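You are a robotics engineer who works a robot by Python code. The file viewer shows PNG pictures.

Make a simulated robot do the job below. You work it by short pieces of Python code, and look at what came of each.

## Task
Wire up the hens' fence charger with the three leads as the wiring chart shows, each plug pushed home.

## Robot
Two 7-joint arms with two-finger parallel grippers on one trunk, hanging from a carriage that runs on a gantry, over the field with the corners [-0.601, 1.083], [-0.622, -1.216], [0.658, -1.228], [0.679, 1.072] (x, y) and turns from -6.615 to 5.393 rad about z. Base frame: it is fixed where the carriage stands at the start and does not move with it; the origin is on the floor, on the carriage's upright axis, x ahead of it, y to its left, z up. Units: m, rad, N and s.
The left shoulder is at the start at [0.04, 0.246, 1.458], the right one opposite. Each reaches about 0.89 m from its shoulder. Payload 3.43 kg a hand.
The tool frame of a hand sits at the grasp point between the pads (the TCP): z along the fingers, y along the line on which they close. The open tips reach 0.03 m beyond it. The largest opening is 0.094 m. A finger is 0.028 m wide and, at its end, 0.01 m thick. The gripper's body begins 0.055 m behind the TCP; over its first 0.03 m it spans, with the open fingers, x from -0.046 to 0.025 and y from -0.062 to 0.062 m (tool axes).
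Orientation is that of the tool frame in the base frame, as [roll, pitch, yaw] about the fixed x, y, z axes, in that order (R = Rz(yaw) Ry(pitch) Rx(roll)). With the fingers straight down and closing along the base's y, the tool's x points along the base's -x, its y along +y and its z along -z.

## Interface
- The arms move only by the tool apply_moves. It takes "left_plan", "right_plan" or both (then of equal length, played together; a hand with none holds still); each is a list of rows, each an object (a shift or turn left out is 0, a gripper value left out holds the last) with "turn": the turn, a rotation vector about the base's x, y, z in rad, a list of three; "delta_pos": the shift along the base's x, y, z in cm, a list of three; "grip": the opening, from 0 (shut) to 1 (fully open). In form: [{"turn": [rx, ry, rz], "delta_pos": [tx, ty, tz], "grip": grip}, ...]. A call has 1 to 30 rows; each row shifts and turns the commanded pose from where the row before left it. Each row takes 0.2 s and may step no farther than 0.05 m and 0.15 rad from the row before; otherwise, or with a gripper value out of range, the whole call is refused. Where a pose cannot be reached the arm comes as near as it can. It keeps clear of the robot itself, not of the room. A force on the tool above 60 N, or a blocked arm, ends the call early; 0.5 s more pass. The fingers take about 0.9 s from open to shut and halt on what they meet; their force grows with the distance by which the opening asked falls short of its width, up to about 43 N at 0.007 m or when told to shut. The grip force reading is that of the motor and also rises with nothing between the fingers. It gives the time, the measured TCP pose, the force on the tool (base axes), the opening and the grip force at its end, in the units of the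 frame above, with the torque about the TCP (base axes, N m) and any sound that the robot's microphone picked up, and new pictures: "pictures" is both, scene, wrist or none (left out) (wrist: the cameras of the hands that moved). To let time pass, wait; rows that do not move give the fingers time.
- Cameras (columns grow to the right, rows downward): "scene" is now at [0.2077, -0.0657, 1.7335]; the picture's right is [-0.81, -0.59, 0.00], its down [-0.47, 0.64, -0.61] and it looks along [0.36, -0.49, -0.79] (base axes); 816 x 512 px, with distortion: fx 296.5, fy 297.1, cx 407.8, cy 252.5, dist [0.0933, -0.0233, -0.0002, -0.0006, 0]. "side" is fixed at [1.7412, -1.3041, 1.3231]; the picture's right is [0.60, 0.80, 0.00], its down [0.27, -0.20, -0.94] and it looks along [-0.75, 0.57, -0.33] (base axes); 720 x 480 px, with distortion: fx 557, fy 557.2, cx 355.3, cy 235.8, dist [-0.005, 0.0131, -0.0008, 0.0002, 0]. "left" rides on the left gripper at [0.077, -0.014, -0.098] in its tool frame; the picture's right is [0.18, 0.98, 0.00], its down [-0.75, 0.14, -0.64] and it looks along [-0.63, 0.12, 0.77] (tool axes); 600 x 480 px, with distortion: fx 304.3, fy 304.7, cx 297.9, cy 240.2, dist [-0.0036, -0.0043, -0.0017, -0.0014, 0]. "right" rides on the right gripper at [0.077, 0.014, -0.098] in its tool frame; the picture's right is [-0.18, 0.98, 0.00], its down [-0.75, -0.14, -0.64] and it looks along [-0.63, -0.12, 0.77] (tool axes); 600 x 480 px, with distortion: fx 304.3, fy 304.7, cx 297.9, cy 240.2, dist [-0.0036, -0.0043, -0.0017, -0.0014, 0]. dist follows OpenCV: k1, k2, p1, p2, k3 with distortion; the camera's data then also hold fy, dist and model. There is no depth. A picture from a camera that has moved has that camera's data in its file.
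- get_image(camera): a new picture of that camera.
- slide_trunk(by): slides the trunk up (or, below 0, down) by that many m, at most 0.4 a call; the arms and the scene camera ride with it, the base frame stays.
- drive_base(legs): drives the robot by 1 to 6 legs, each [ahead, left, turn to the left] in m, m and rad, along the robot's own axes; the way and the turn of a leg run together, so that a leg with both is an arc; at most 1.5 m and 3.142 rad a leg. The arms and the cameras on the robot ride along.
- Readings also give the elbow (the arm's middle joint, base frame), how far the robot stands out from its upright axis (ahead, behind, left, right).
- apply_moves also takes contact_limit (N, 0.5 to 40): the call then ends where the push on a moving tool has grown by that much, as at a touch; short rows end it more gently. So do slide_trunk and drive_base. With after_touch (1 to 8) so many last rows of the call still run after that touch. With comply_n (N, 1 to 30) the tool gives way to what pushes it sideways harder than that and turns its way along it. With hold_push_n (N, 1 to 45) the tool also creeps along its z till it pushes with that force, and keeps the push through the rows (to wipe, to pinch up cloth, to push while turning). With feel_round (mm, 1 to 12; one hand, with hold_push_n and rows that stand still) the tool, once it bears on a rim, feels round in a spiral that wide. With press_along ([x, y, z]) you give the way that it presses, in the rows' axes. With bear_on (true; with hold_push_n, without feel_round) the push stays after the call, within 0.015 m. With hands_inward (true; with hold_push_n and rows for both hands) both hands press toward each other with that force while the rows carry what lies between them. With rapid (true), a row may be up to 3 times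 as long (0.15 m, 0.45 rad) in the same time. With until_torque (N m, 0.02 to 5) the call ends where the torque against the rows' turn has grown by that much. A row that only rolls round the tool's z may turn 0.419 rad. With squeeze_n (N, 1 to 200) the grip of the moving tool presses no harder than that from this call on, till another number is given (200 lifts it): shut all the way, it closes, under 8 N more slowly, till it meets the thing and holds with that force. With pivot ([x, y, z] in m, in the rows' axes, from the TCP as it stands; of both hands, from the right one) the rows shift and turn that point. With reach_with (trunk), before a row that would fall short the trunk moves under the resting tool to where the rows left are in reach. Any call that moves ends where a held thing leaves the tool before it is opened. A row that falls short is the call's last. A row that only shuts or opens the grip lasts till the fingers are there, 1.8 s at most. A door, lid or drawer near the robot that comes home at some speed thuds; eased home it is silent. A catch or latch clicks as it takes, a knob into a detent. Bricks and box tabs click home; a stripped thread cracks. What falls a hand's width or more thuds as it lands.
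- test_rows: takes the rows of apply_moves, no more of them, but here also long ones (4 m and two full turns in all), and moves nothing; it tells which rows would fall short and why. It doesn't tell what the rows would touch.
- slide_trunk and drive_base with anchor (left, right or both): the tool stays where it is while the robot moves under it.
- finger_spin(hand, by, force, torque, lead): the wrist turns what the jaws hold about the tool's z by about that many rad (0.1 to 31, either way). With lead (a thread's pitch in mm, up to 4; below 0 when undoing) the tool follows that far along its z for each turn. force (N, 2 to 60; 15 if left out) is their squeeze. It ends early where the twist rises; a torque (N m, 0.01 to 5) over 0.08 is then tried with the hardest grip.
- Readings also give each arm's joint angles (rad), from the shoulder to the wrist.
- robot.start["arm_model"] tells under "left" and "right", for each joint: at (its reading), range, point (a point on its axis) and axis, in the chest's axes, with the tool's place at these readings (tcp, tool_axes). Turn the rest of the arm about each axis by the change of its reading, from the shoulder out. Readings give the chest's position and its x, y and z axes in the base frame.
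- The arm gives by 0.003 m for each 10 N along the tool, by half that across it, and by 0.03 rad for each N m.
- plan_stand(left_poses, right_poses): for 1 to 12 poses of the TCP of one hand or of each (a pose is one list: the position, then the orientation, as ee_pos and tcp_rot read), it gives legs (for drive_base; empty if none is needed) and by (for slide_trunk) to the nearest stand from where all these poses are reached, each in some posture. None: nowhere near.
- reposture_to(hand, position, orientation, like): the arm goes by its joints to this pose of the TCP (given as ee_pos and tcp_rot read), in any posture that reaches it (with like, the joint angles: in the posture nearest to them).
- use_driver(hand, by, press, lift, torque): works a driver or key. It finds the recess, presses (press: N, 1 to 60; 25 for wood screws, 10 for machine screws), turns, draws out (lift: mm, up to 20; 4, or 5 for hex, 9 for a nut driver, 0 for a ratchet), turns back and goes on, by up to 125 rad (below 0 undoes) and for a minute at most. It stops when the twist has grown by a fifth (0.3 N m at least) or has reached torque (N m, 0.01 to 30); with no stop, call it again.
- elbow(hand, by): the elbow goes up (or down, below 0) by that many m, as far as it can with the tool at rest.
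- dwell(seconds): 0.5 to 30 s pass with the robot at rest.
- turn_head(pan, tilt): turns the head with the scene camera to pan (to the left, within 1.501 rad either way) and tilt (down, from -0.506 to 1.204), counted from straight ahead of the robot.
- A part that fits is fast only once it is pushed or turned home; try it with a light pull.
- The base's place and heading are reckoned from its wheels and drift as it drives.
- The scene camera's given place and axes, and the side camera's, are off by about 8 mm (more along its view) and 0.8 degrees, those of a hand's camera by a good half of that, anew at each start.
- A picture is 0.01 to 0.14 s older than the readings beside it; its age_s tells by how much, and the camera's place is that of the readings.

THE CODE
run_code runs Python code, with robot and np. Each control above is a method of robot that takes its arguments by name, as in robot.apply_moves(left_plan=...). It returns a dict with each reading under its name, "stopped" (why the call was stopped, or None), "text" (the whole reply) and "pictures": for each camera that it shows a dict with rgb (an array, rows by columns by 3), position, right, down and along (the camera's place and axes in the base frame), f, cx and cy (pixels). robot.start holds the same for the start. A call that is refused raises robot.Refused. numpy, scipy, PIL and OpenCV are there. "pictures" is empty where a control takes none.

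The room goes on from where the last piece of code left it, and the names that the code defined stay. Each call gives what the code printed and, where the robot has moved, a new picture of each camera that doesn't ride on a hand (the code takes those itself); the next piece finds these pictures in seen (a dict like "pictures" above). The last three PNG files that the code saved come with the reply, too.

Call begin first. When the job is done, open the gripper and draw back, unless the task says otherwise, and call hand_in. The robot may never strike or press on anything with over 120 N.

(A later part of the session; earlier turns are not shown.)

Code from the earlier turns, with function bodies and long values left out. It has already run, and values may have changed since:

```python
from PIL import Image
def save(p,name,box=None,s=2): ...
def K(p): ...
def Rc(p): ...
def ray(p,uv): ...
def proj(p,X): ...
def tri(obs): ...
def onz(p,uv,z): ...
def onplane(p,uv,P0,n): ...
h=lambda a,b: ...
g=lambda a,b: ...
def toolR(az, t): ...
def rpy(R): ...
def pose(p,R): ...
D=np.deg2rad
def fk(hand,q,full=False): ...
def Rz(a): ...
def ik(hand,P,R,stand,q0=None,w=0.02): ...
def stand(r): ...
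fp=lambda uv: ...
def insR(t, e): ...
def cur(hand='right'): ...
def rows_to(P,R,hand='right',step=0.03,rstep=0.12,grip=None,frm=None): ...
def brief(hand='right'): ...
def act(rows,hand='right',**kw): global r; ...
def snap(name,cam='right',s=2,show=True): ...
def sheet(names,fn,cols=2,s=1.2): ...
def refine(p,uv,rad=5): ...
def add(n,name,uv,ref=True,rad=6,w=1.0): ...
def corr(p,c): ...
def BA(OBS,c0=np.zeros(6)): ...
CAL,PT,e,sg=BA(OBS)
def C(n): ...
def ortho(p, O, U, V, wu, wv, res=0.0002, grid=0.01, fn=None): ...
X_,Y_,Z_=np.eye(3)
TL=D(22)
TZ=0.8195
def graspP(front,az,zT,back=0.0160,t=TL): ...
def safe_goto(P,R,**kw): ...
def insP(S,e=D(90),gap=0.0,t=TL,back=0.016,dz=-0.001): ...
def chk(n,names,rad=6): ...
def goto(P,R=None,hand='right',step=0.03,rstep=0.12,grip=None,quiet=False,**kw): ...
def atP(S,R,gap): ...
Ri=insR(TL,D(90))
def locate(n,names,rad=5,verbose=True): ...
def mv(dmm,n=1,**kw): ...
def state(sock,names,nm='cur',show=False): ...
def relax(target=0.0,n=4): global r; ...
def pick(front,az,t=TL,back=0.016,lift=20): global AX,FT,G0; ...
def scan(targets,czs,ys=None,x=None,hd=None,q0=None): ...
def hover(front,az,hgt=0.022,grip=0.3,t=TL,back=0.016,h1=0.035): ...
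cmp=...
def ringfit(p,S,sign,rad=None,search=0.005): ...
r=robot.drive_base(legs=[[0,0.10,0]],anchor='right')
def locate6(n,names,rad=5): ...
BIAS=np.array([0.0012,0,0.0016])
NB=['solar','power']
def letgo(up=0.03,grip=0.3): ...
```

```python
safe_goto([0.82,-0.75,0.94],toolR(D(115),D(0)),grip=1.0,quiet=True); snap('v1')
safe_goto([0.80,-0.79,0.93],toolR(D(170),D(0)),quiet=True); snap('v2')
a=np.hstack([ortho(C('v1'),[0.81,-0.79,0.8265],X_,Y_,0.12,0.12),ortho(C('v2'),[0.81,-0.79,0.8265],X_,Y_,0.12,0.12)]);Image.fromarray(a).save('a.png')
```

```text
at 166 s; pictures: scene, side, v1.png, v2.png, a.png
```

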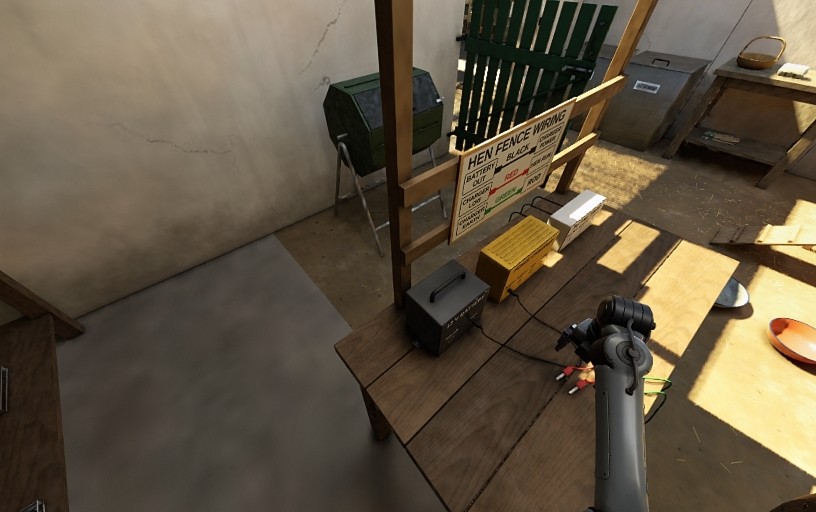

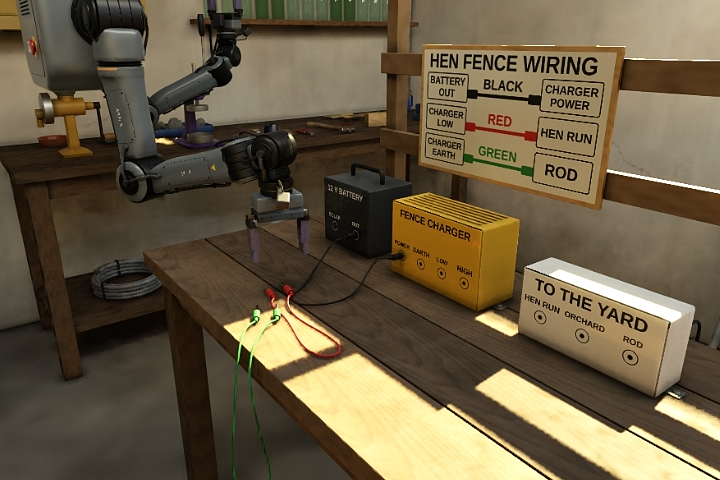

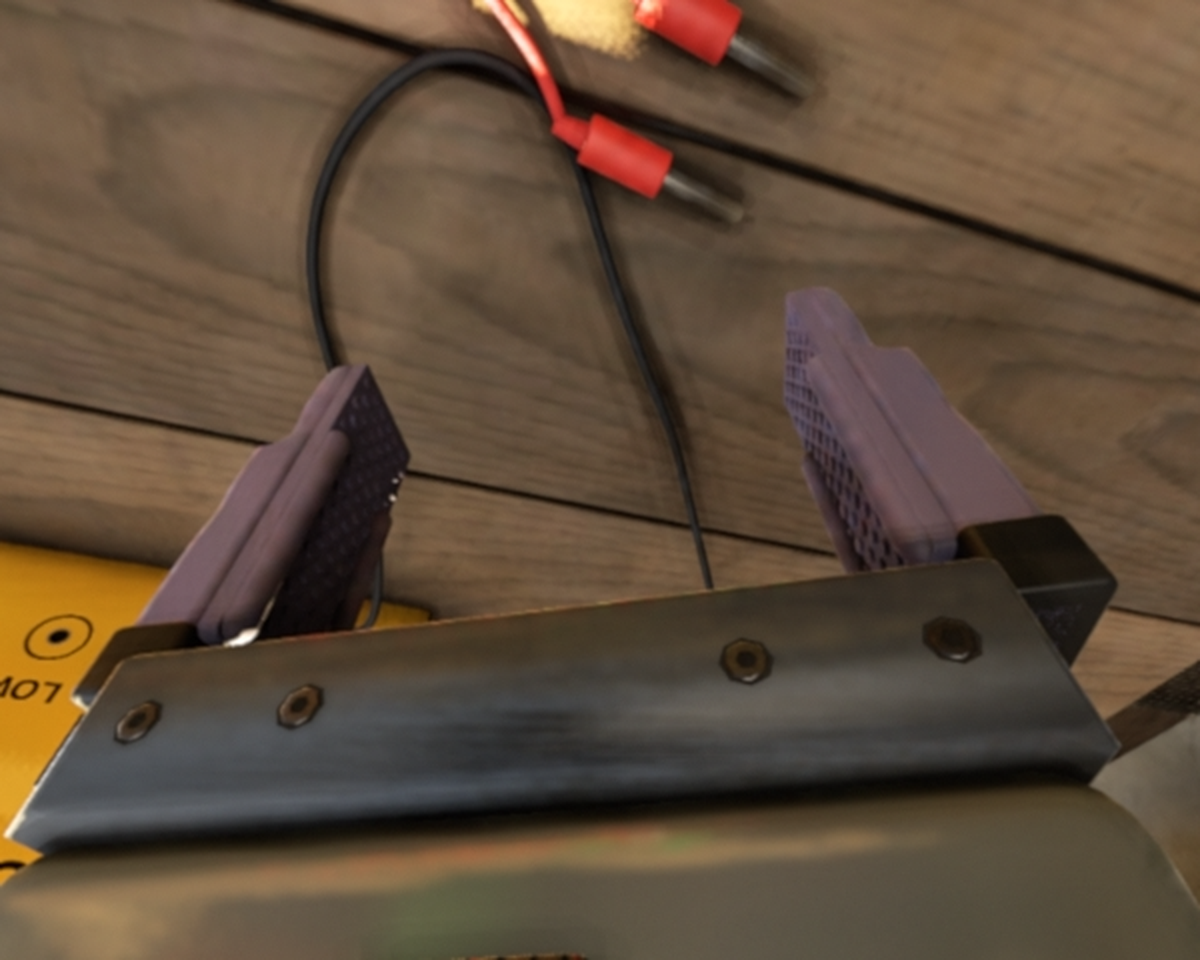

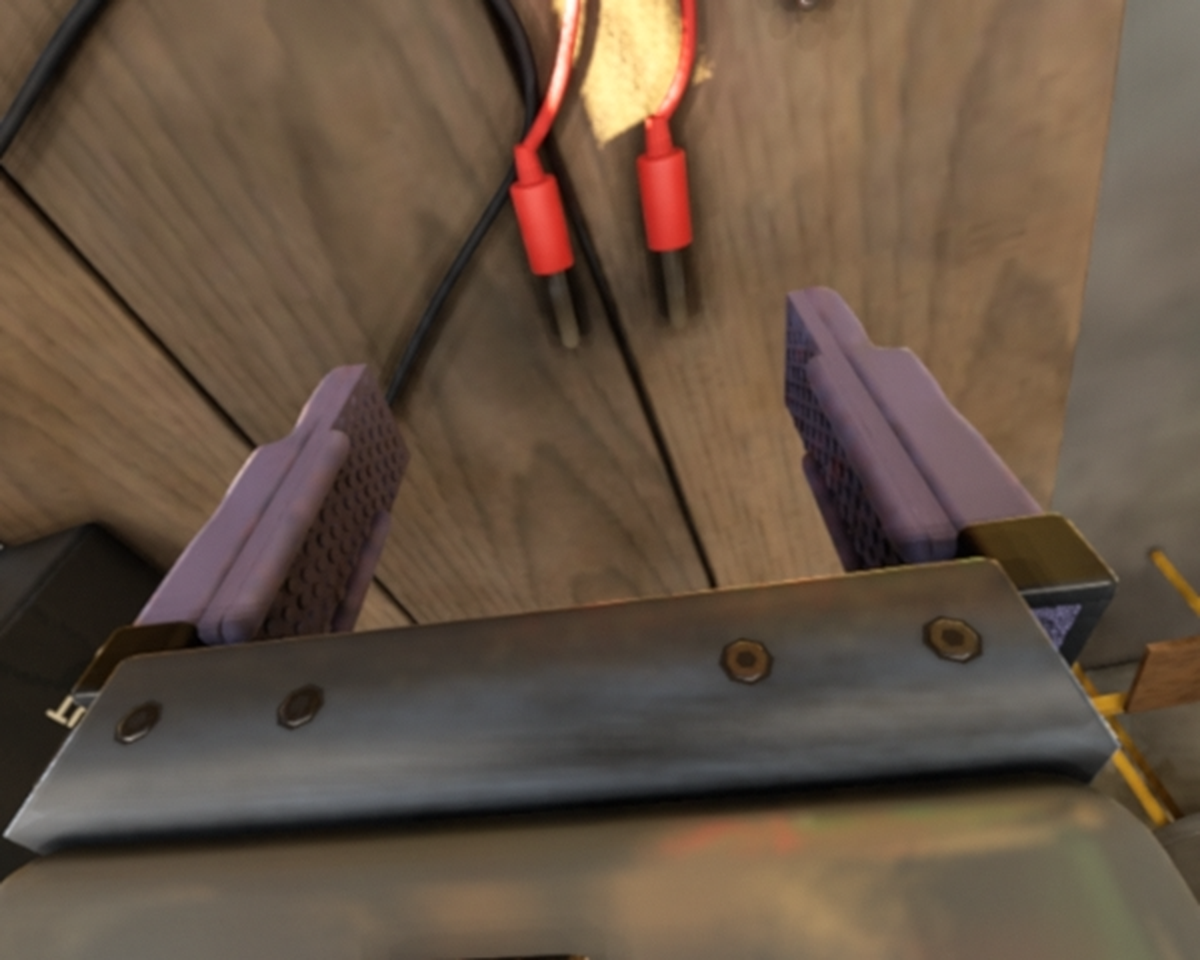

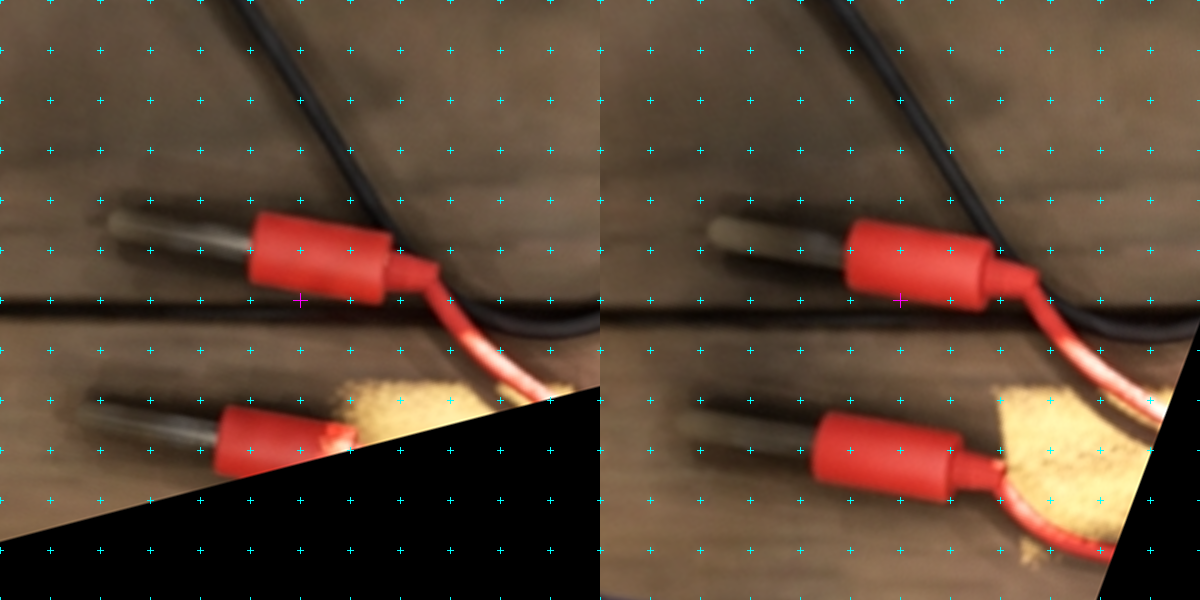

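```python
F,AZ=[0.7940,-0.8186],D(170.9)
P,R=graspP(F,AZ,TZ+0.006)
scan([(P,R),(P+[0,0,0.035],R),(atP(PT['low'],Ri,0),Ri)],[1.33,1.37,1.41,1.45])
scan([(P,R),(P+[0,0,0.035],R),(atP(PT['low'],Ri,0),Ri)],[1.37,1.41,1.45],x=0.30)
```

```text
-0.998 1.33 [ 0.16  0.11  1.36  1.58 -0.   -2.   -2.76] 0.012 0.08 ez1.00 | [ 0.16  0.07  1.36  1.69 -0.   -2.   -2.75] 0.022 0.16 ez1.00 | [ 0.73  0.73  1.07  0.45 -0.04 -1.24 -1.18] 0.000 0.00 ez1.16
-0.998 1.37 [ 0.27  0.15  1.56  1.42 -0.48 -2.   -2.46] 0.000 0.00 ez1.05 | [ 0.16  0.11  1.36  1.56 -0.   -2.   -2.76] 0.010 0.07 ez1.04 | [ 0.77  0.81  1.06  0.18 -0.   -1.04 -1.24] 0.006 0.02 ez1.23
-0.998 1.41 [ 0.26  0.19  1.62  1.24 -0.72 -1.89 -2.26] 0.000 0.00 ez1.09 | [ 0.29  0.16  1.6   1.39 -0.59 -1.99 -2.38] 0.000 0.00 ez1.09 | [ 0.71  0.77  1.12  0.18 -0.   -0.94 -1.26] 0.018 0.06 ez1.25
-0.998 1.45 [ 0.19  0.27  1.59  1.03 -0.89 -1.74 -2.07] 0.000 0.00 ez1.14 | [ 0.25  0.2   1.62  1.22 -0.74 -1.88 -2.24] 0.000 0.00 ez1.13 | [ 0.66  0.73  1.17  0.18 -0.   -0.85 -1.29] 0.032 0.10 ez1.27
-0.998 1.37 [ 0.13 -0.12  1.35  1.74 -0.03 -2.   -2.72] 0.001 0.00 ez1.03 | [ 0.12 -0.16  1.33  1.86 -0.   -2.   -2.73] 0.011 0.08 ez1.03 | [ 0.42  0.51  1.04  0.86 -0.78 -1.25 -0.37] 0.000 0.00 ez1.12
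-0.998 1.41 [ 0.28 -0.09  1.64  1.57 -0.67 -1.93 -2.33] 0.000 0.00 ez1.08 | [ 0.22 -0.13  1.49  1.71 -0.31 -2.   -2.56] 0.000 0.00 ez1.08 | [ 0.42  0.51  1.02  0.75 -0.59 -1.16 -0.56] 0.000 0.00 ez1.16
-0.998 1.45 [ 0.22 -0.04  1.63  1.41 -0.8  -1.81 -2.19] 0.000 0.00 ez1.12 | [ 0.27 -0.09  1.64  1.55 -0.69 -1.92 -2.31] 0.000 0.00 ez1.12 | [ 0.49  0.5   1.07  0.59 -0.31 -1.07 -0.88] 0.000 0.00 ez1.21
at 166 s; pictures: none, as the robot has not moved
```

```python
r=robot.slide_trunk(by=0.05)
r=robot.drive_base(legs=[[0,-0.09,0]]); brief(); print(r['robot x, y, heading'])
hover(F,AZ,h1=0.04)
```

```text
t 169.0 P [0.8871, -0.79, 0.9798] rot [3.141, 0.002, -0.175] F [0.9, 0.2, 0.2] w 0.0937 gf 0.1 q [-0.026, 0.019, 1.051, 1.908, 0.099, -1.915, -2.552] elb [0.5797, -0.9572, 1.0756] cz 1.4163 []
[0.299, -0.9972, 1.56]
t 171.1 P [0.8209, -0.8245, 0.8756] rot [3.141, 0.383, -0.164] F [0.3, 0.2, 0.3] w 0.0278 gf 0.0 q [0.11, -0.113, 1.332, 1.667, 0.051, -1.937, -2.777] elb [0.5392, -0.9175, 1.0801] cz 1.4166 ["right joints allow a turn about the tool's z of: [2.094, -0.698]"]
   err 0.0016 0.005
at 171 s; pictures: scene, side, hv.png
```

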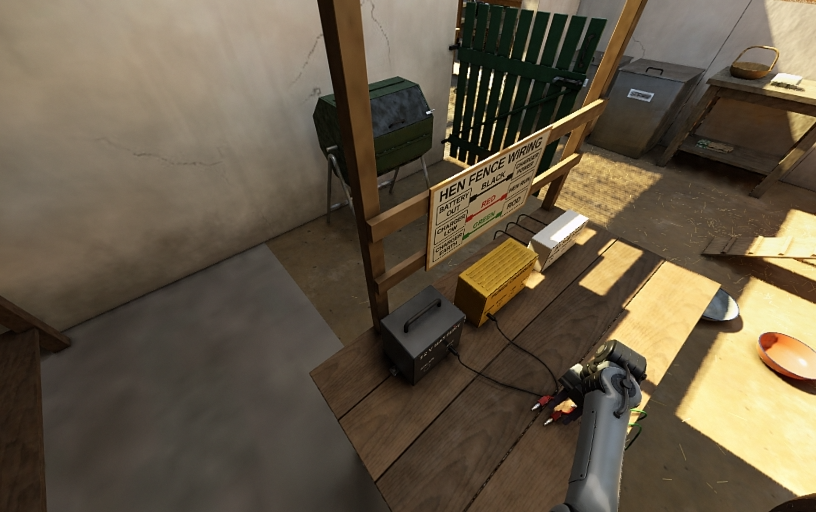

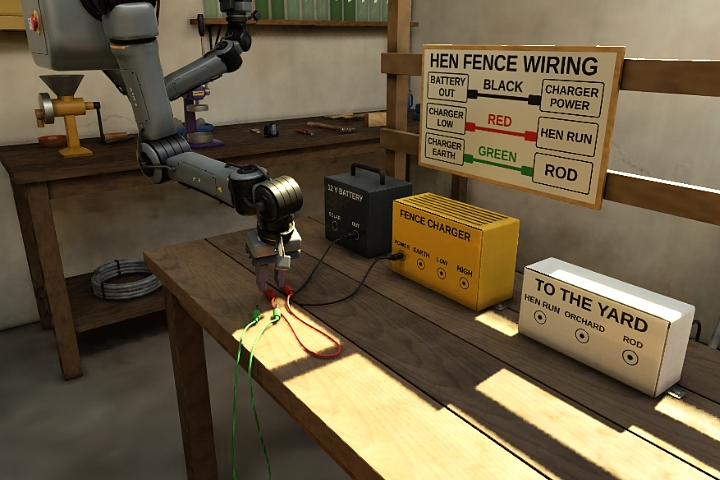

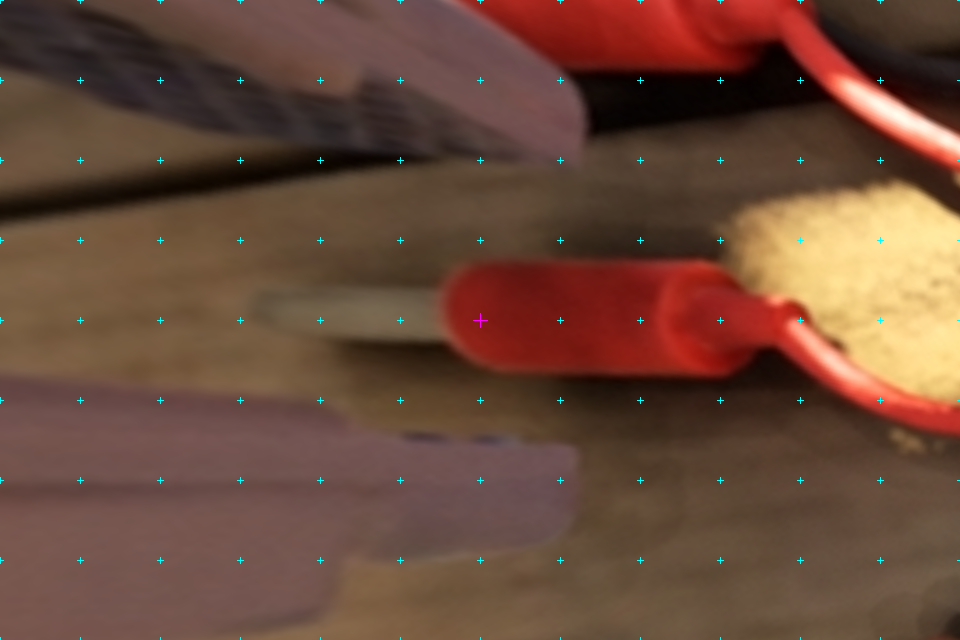

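```python
F=[0.7957,-0.8186]
if pick(F,AZ,lift=4):
    mv([0,10,4],3); snap('a1',show=False)
    mv([0,15,16],4); brief(); snap('g1')
    cmp('ref1','g1',gain=1.3)
```

```text
t 174.3 P [0.823, -0.8225, 0.8536] rot [3.141, 0.383, -0.165] F [0.1, -0.1, 0.8] w 0.0278 gf 0.0 q [0.127, -0.105, 1.365, 1.588, -0.017, -1.873, -2.738] elb [0.542, -0.9145, 1.0801] cz 1.417 ["right joints allow a turn about the tool's z of: [2.269, -1.047]", "stopped in row 9 (right hand): the force on the tool changed by as much as was asked; the commanded pose now lies on the row's line, as far along as the tool got"]
t 177.4 P [0.8215, -0.823, 0.8528] rot [3.141, 0.384, -0.156] F [-0.3, -0.5, 0.4] w 0.0126 gf 39.7 q [0.126, -0.105, 1.361, 1.59, -0.021, -1.873, -2.742] elb [0.5404, -0.9112, 1.0822] cz 1.417 ["right joints allow a turn about the tool's z of: [2.269, -1.047]"]
FT [-0.0143  0.      0.0344]
t 178.4 P [0.8212, -0.8236, 0.8571] rot [3.141, 0.384, -0.156] F [-0.2, -0.1, -0.3] w 0.0126 gf 40.1 q [0.126, -0.106, 1.363, 1.602, -0.023, -1.883, -2.74] elb [0.5404, -0.9112, 1.0822] cz 1.417 ["right joints allow a turn about the tool's z of: [2.269, -0.873]"]
t 180.7 P [0.8211, -0.7991, 0.8784] rot [3.141, 0.384, -0.156] F [0.3, 0.4, -0.2] w 0.0126 gf 40.2 q [0.143, -0.101, 1.309, 1.641, -0.017, -1.93, -2.688] elb [0.5423, -0.9045, 1.0828] cz 1.417 ["right joints allow a turn about the tool's z of: [2.094, -0.873]"]
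at 181 s; pictures: scene, side, g1.png, cmp.png
```

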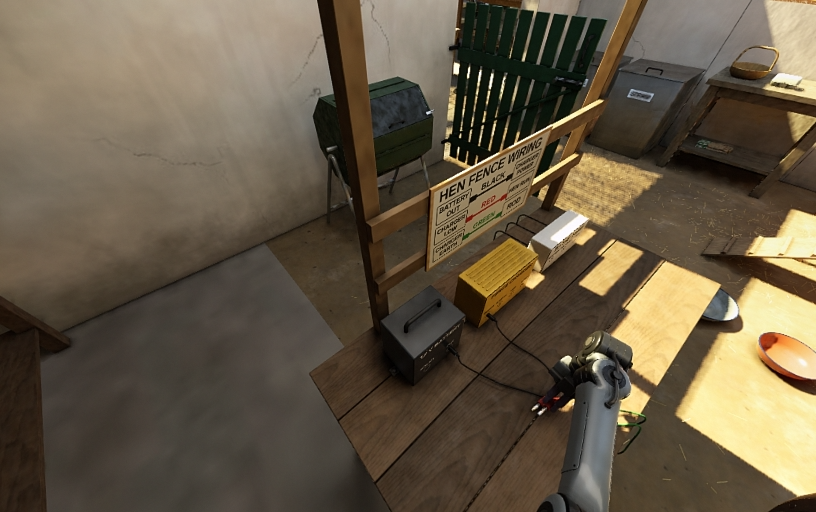

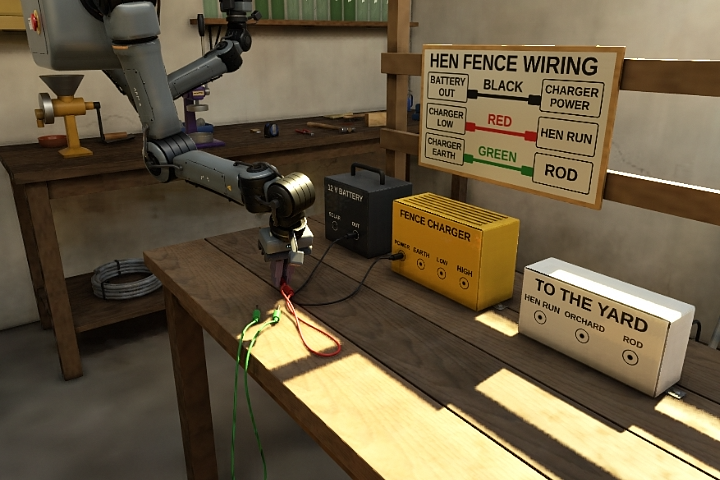

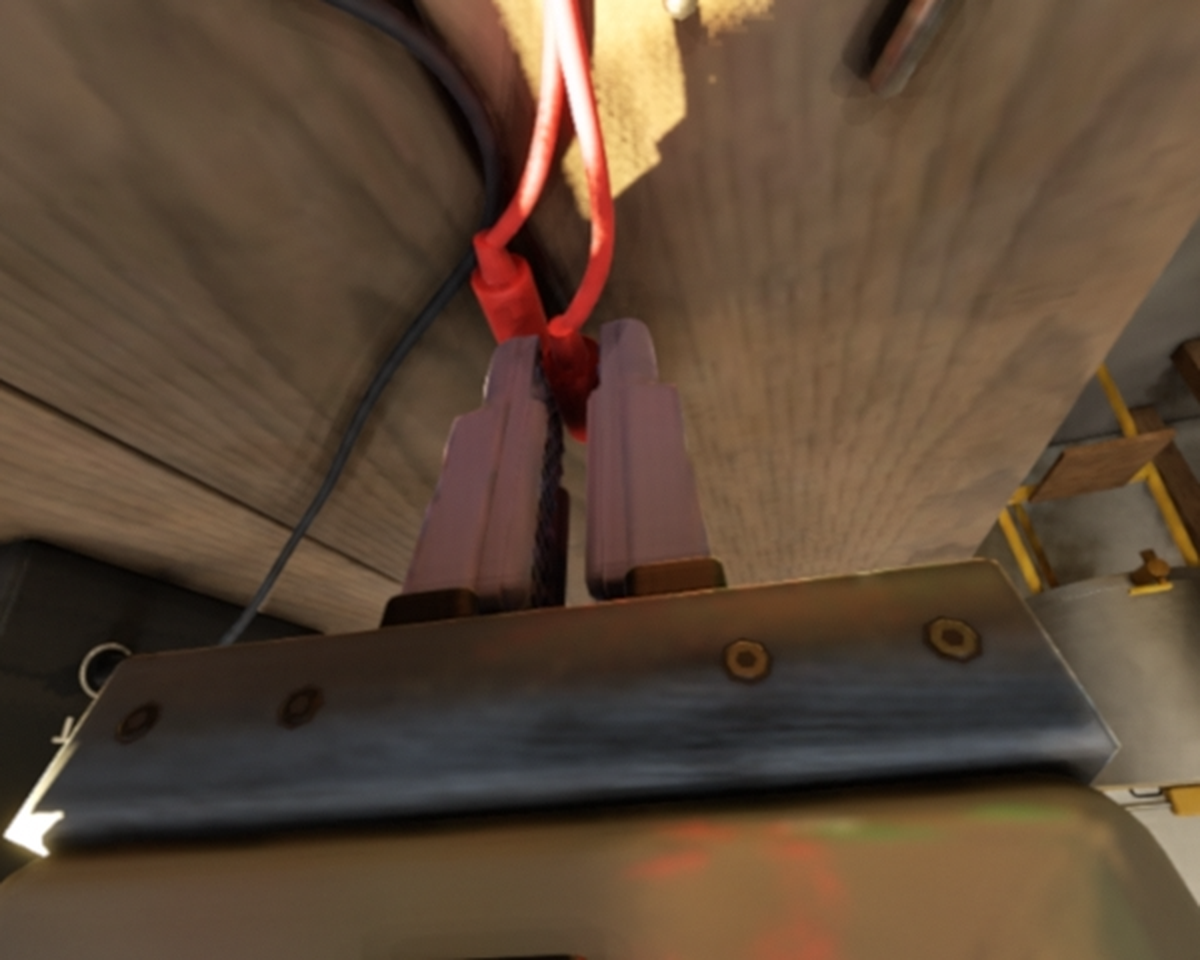

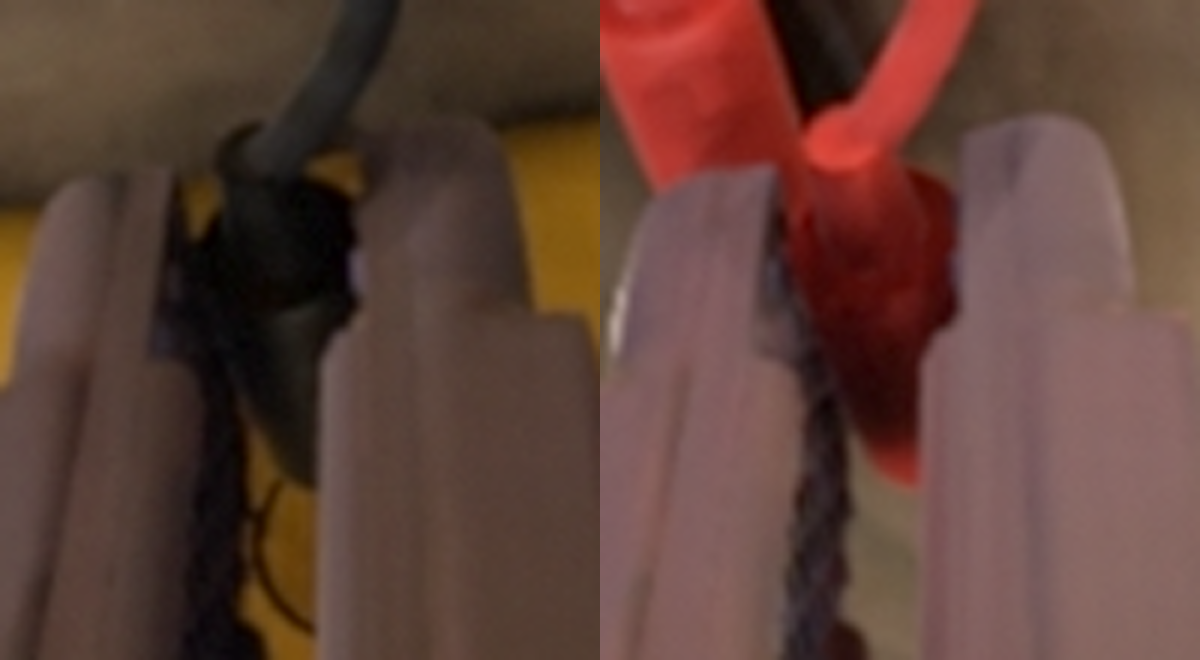

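```python
ok=safe_goto([0.86,-0.75,0.91],toolR(D(145),TL),step=0.015,quiet=True)
if ok: ok=safe_goto([0.96,-0.66,0.92],toolR(D(105),TL),step=0.015,quiet=True)
if ok: ok=safe_goto(atP(PT['low']+BIAS,Ri,0.045),Ri,step=0.012)
NB=['earth','high','hen']
e=state('low',NB,show=True)
print(robot.test_rows(right_plan=[{'delta_pos':[0,1,0]}]*5)['text'])
```

```text
t 186.5 P [1.0147, -0.6066, 0.9003] rot [3.132, 0.382, -1.572] F [-0.5, 0.4, -0.4] w 0.0126 gf 40.5 q [0.611, 0.337, 1.304, 0.923, 0.485, -1.288, -1.796] elb [0.6909, -0.7778, 1.1687] cz 1.4184 ["right joints allow a turn about the tool's z of: [6.283, -4.189]"]
   err 0.0034 0.009
front-socket mm [  0.3 -44.5   4.4] F [-0.5, 0.4, -0.4] T [0.02, 0.01, 0.02] w 0.0126 P [1.0147, -0.6066, 0.9003] shift [-1.3  0.2 -0.3 -0.   1.6 -0.2] ['earth', 'high'] maxres 0.05 []
every row is in reach
at 186 s; pictures: scene, side, cur.png
```

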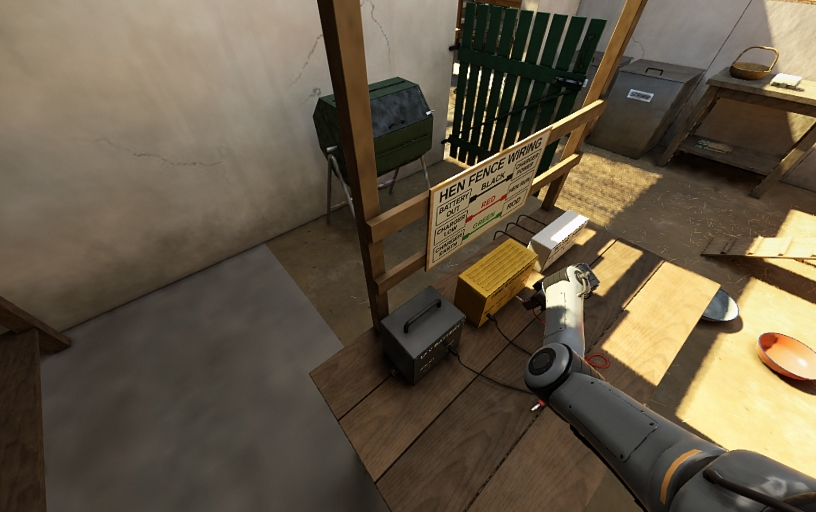

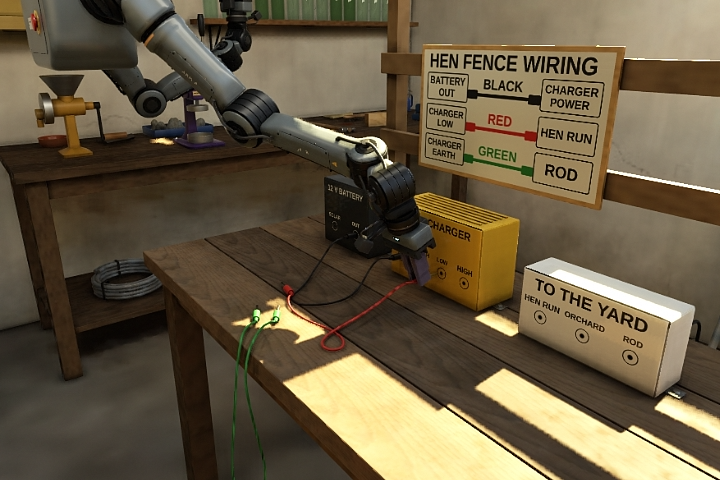

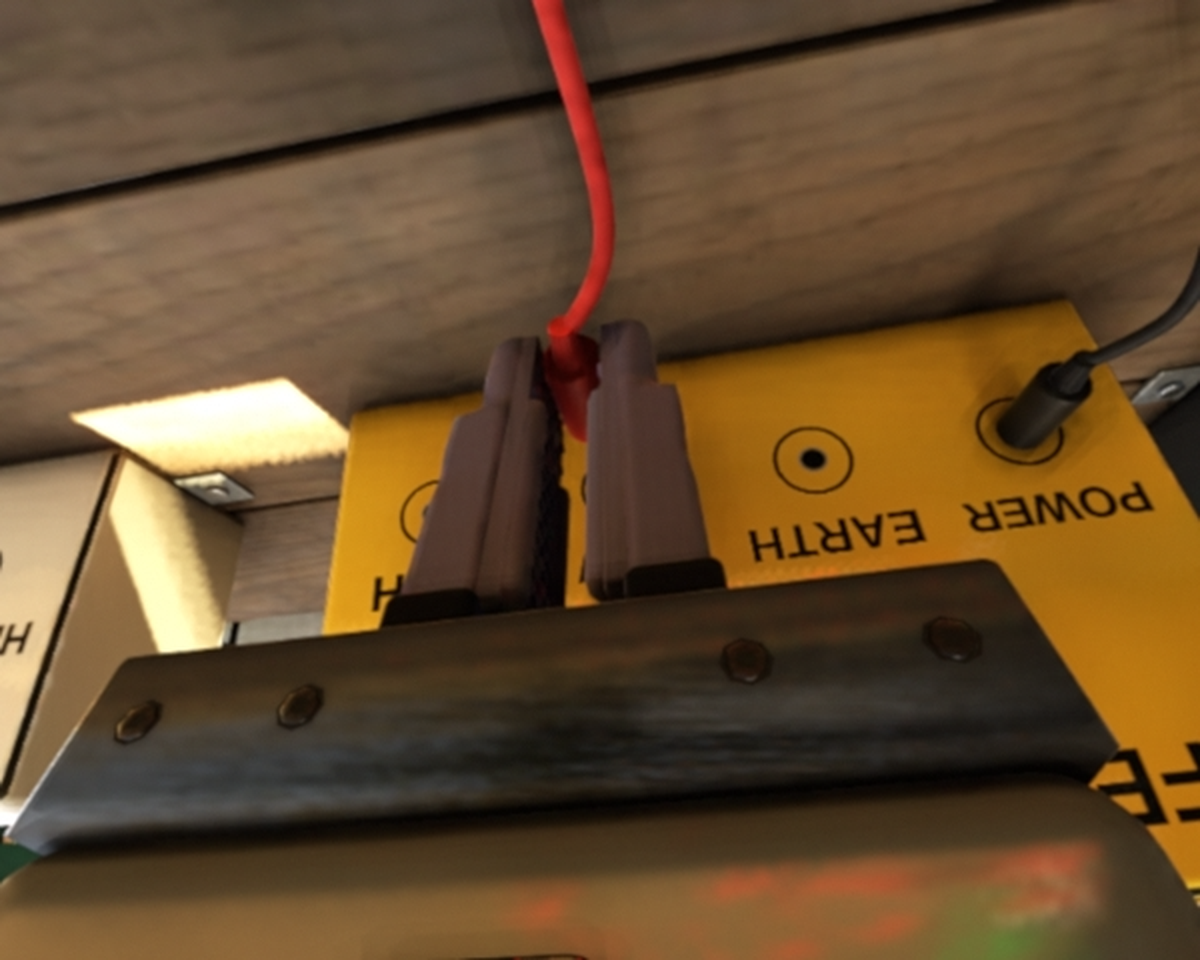

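```python
NB=['earth','high','power']
def trim(sock,names,gap,n=3,tol=0.6):
    for i in range(n):
        e=state(sock,names);dd=(np.array([BIAS[0],-gap,BIAS[2]])-e)*1000
        if max(abs(dd[0]),abs(dd[2]))<tol and abs(dd[1])<2: break
        mv(dd*[0.85,1,0.85],max(2,int(np.linalg.norm(dd)/5)))
    else: e=state(sock,names)
    return e
trim('low',NB,0.035)
mv([0,20,0],20,contact_limit=5); e=state('low',NB,show=True)
```

```text
front-socket mm [  0.3 -44.9   4.6] F [-0.5, 0.4, -0.4] T [0.02, 0.01, 0.02] w 0.0126 P [1.0147, -0.6066, 0.9003] shift [-1.5  0.7 -0.5 -0.1  1.  -3.7] ['earth', 'high', 'power'] maxres 0.29 []
front-socket mm [  2.  -33.8   1.2] F [-0.5, 0.4, 0.3] T [-0.02, -0.02, 0.01] w 0.0126 P [1.0164, -0.5972, 0.897] shift [-1.4 -1.1 -0.3 -0.2  1.9 -3.8] ['earth', 'high', 'power'] maxres 0.24 []
front-socket mm [  1.1 -37.5   0.6] F [1.1, -0.3, 0.1] T [0.0, 0.04, 0.01] w 0.0126 P [1.0157, -0.5991, 0.896] shift [-1.3  0.8 -0.7 -0.1  0.  -3.1] ['earth', 'high', 'power'] maxres 0.23 []
front-socket mm [  2.3 -34.5   2.1] F [0.2, -0.4, 0.5] T [0.0, 0.0, -0.01] w 0.0126 P [1.0168, -0.5951, 0.8976] shift [-1.3  1.8 -0.7  0.   1.6 -2.3] ['earth', 'high', 'power'] maxres 0.15 []
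front-socket mm [  2.  -16.6   0.6] F [-0.8, -1.5, -1.8] T [-0.19, 0.01, 0.03] w 0.0126 P [1.0169, -0.5799, 0.8966] shift [-0.9 -1.  -0.3 -0.2  0.9 -4.7] ['earth', 'high', 'power'] maxres 0.29 ["stopped in row 20 (right hand): the force on the tool changed by as much as was asked; the commanded pose now lies on the row's line, as far along as "]
at 193 s; pictures: scene, side, cur.png
```

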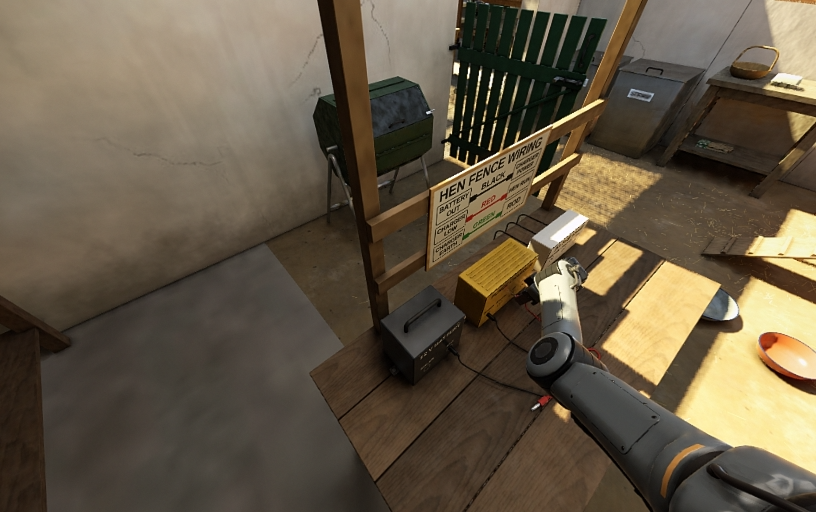

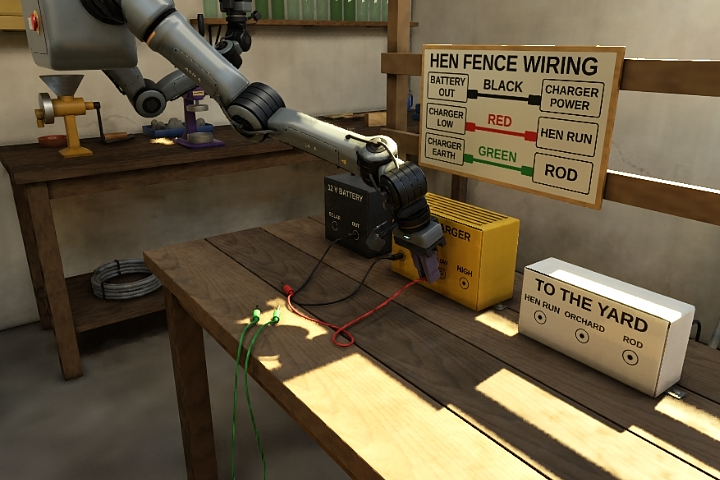

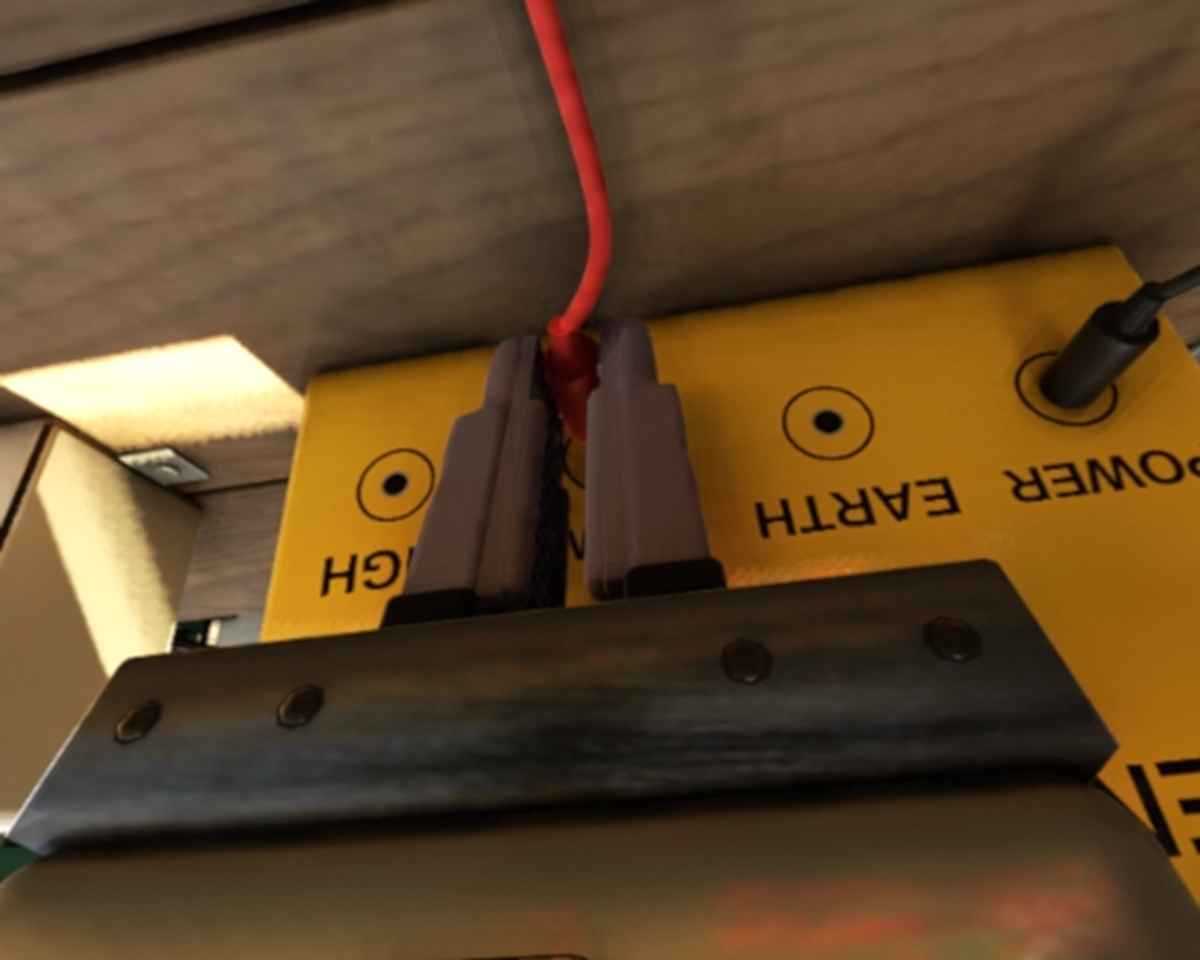

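```python
def pushhome(sock,names,maxF=24,n=12):
    for i in range(n):
        Fv=np.array(r['right_force'])
        lat=np.where(np.abs(Fv)>1.2,np.clip(Fv*0.15,-0.8,0.8),0)*[1,0,1]
        if Fv[1]<-8: lat*=0.4
        stp=4 if Fv[1]>-6 else 1.5
        mv(lat+[0,stp,0],max(3,int(stp*1.5)),contact_limit=14)
        txt=r['text'];e=state(sock,names)
        if 'snap' in txt or 'click' in txt: return True
        if r['right_force'][1]<-maxF: return False
    return False
print(pushhome('low',NB))
snap('cur')
```

```text
front-socket mm [  2.  -15.3   1.1] F [0.1, -3.1, -4.4] T [-0.25, 0.01, 0.01] w 0.0126 P [1.0171, -0.5762, 0.8969] shift [-0.8  1.3 -0.6 -0.  -0.6 -5. ] ['earth', 'high', 'power'] maxres 0.3 []
front-socket mm [  1.9 -12.3  -0.2] F [-3.4, -7.4, -0.5] T [-0.18, 0.07, 0.08] w 0.0126 P [1.0173, -0.5742, 0.8958] shift [-0.6  0.3 -0.3 -0.   0.4 -5.1] ['earth', 'high', 'power'] maxres 0.24 []
front-socket mm [  1.8 -11.8  -0.2] F [-2.2, -8.5, -0.1] T [-0.2, 0.06, 0.11] w 0.0126 P [1.0173, -0.5738, 0.8959] shift [-0.5  0.1 -0.3 -0.1  0.4 -5.3] ['earth', 'high', 'power'] maxres 0.25 []
front-socket mm [  1.3 -10.6  -1.4] F [-2.4, -10.9, 0.4] T [-0.19, 0.13, 0.14] w 0.0126 P [1.0165, -0.5724, 0.8954] shift [-0.8  0.3  0.4  0.1  0.4 -4.6] ['earth', 'high', 'power'] maxres 0.26 []
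front-socket mm [  1.2 -10.1  -1.5] F [-3.4, -12.4, 2.1] T [-0.14, 0.09, 0.11] w 0.0126 P [1.0164, -0.5719, 0.8953] shift [-0.8  0.4  0.5  0.1 -0.7 -5.2] ['earth', 'high', 'power'] maxres 0.31 []
front-socket mm [ 0.3 -7.2  0.1] F [-2.7, -10.7, 1.7] T [-0.15, 0.07, 0.05] w 0.0126 P [1.0158, -0.569, 0.8967] shift [-0.4  0.5  0.3  0.  -0.4 -4.1] ['earth', 'high', 'power'] maxres 0.28 []
front-socket mm [ 0.5 -5.7  0.7] F [-3.1, -9.9, 1.1] T [-0.21, 0.06, 0.05] w 0.0126 P [1.0159, -0.5675, 0.8969] shift [-0.5  0.4 -0.2 -0.   0.9 -4.7] ['earth', 'high', 'power'] maxres 0.25 []
front-socket mm [ 0.3 -5.   0.2] F [-1.3, -9.3, 0.2] T [-0.25, 0.04, 0.02] w 0.0126 P [1.0159, -0.5665, 0.8967] shift [-0.2  0.6  0.   0.   0.4 -6. ] ['earth', 'high', 'power'] maxres 0.27 []
front-socket mm [ 0.1 -2.6 -0.3] F [-1.9, -10.6, -0.9] T [-0.22, 0.03, -0.02] w 0.0126 P [1.0157, -0.5646, 0.8968] shift [-0.2  0.1  0.7  0.  -0.8 -5.3] ['earth', 'high', 'power'] maxres 0.33 []
front-socket mm [ 0.2 -4.3  0.4] F [-1.5, -10.6, 0.4] T [-0.19, 0.07, 0.04] w 0.0126 P [1.0154, -0.5653, 0.8976] shift [-0.6  1.1  0.7  0.2  1.1 -4.3] ['earth', 'high', 'power'] maxres 0.24 []
front-socket mm [ 1.8 -1.5  0.4] F [-2.9, -10.4, 1.5] T [-0.17, 0.06, 0.07] w 0.0126 P [1.0164, -0.5618, 0.8967] shift [-1.3  1.8 -0.1  0.1 -0.9 -5.1] ['earth', 'high', 'power'] maxres 0.24 ['heard: snap']
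True
at 204 s; pictures: scene, side, cur.png
```

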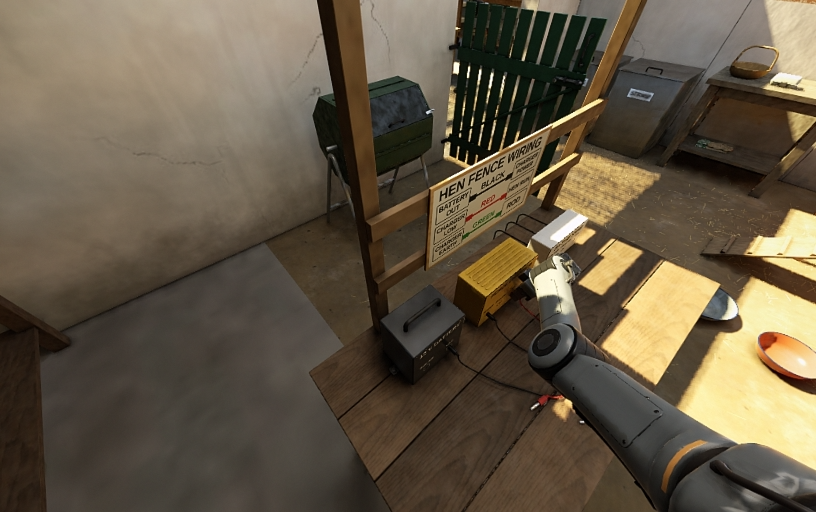

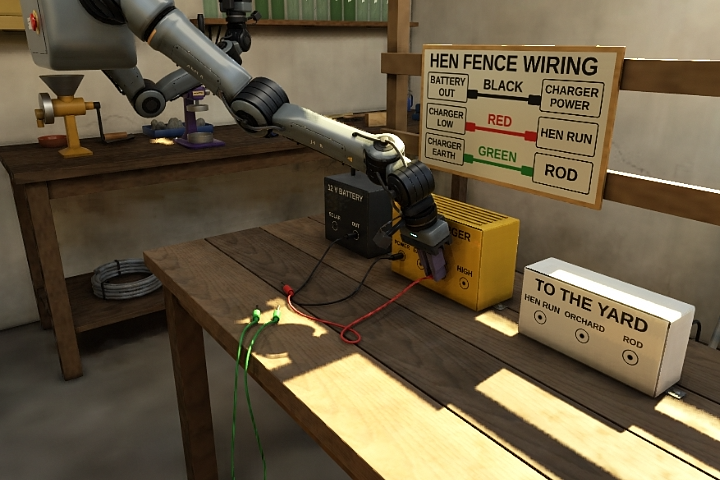

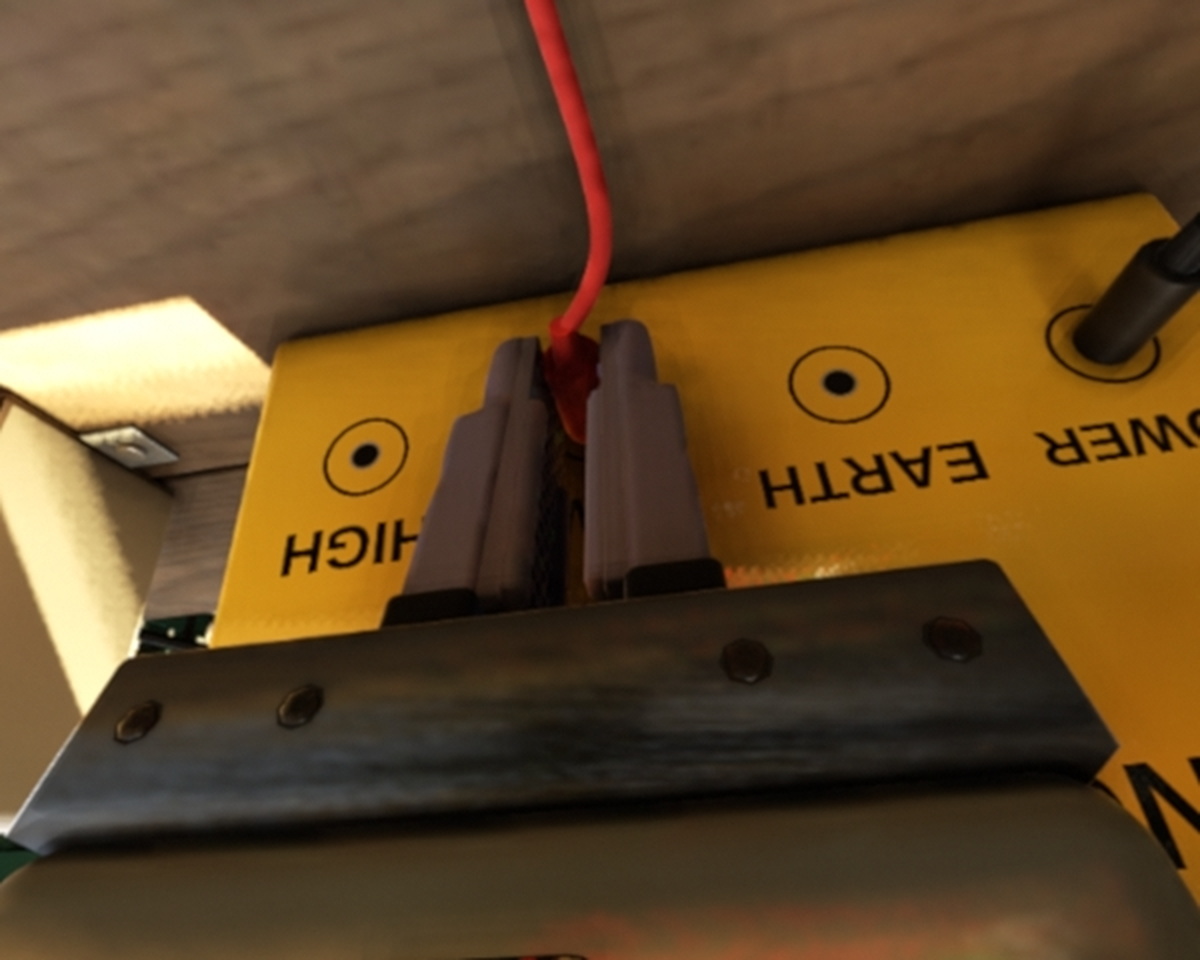

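```python
for i in range(3):
    mv([0,1.5,0],3,contact_limit=10); e=state('low',NB)
    if r['right_force'][1]<-17: break
letgo()
safe_goto([1.02,-0.64,0.935],toolR(D(80),D(25)),grip=1.0)
snap('d3')
```

```text
front-socket mm [0.6 0.5 0.1] F [-2.7, -12.7, 1.0] T [-0.18, 0.08, 0.02] w 0.0126 P [1.0163, -0.5615, 0.8968] shift [-0.1  0.1  0.3 -0.  -0.4 -5.9] ['earth', 'high', 'power'] maxres 0.27 []
front-socket mm [1.7 0.5 0.6] F [-2.3, -15.6, 0.8] T [-0.32, 0.05, 0.05] w 0.0126 P [1.0161, -0.5616, 0.8967] shift [-1.3  0.1 -0.2 -0.  -0.3 -5.8] ['earth', 'high', 'power'] maxres 0.26 []
front-socket mm [1.8 0.5 0.5] F [-3.6, -17.5, 2.4] T [-0.31, 0.1, 0.06] w 0.0126 P [1.0162, -0.5616, 0.8967] shift [-1.3  0.1 -0.1 -0.1 -0.8 -5.8] ['earth', 'high', 'power'] maxres 0.33 []
eased [-1.6, -12.2, 0.6]
t 212.0 P [1.0164, -0.5722, 0.9251] rot [3.134, 0.387, -1.571] F [-0.1, 0.0, 0.8] w 0.0285 gf 0.0 q [0.653, 0.353, 1.216, 0.901, 0.494, -1.3, -1.726] elb [0.695, -0.772, 1.176] cz 1.4172 ["right joints allow a turn about the tool's z of: [6.283, -4.363]"]
   err 0.0052 0.023
t 213.9 P [1.0198, -0.6393, 0.9366] rot [-3.137, 0.435, -1.748] F [0.1, -0.5, -0.5] w 0.0941 gf 0.0 q [0.572, 0.241, 1.33, 1.208, 0.545, -1.379, -1.73] elb [0.6626, -0.7813, 1.1555] cz 1.4172 ["right joints allow a turn about the tool's z of: [6.283, -4.363]"]
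   err 0.0018 0.006
at 214 s; pictures: scene, side, d3.png
```

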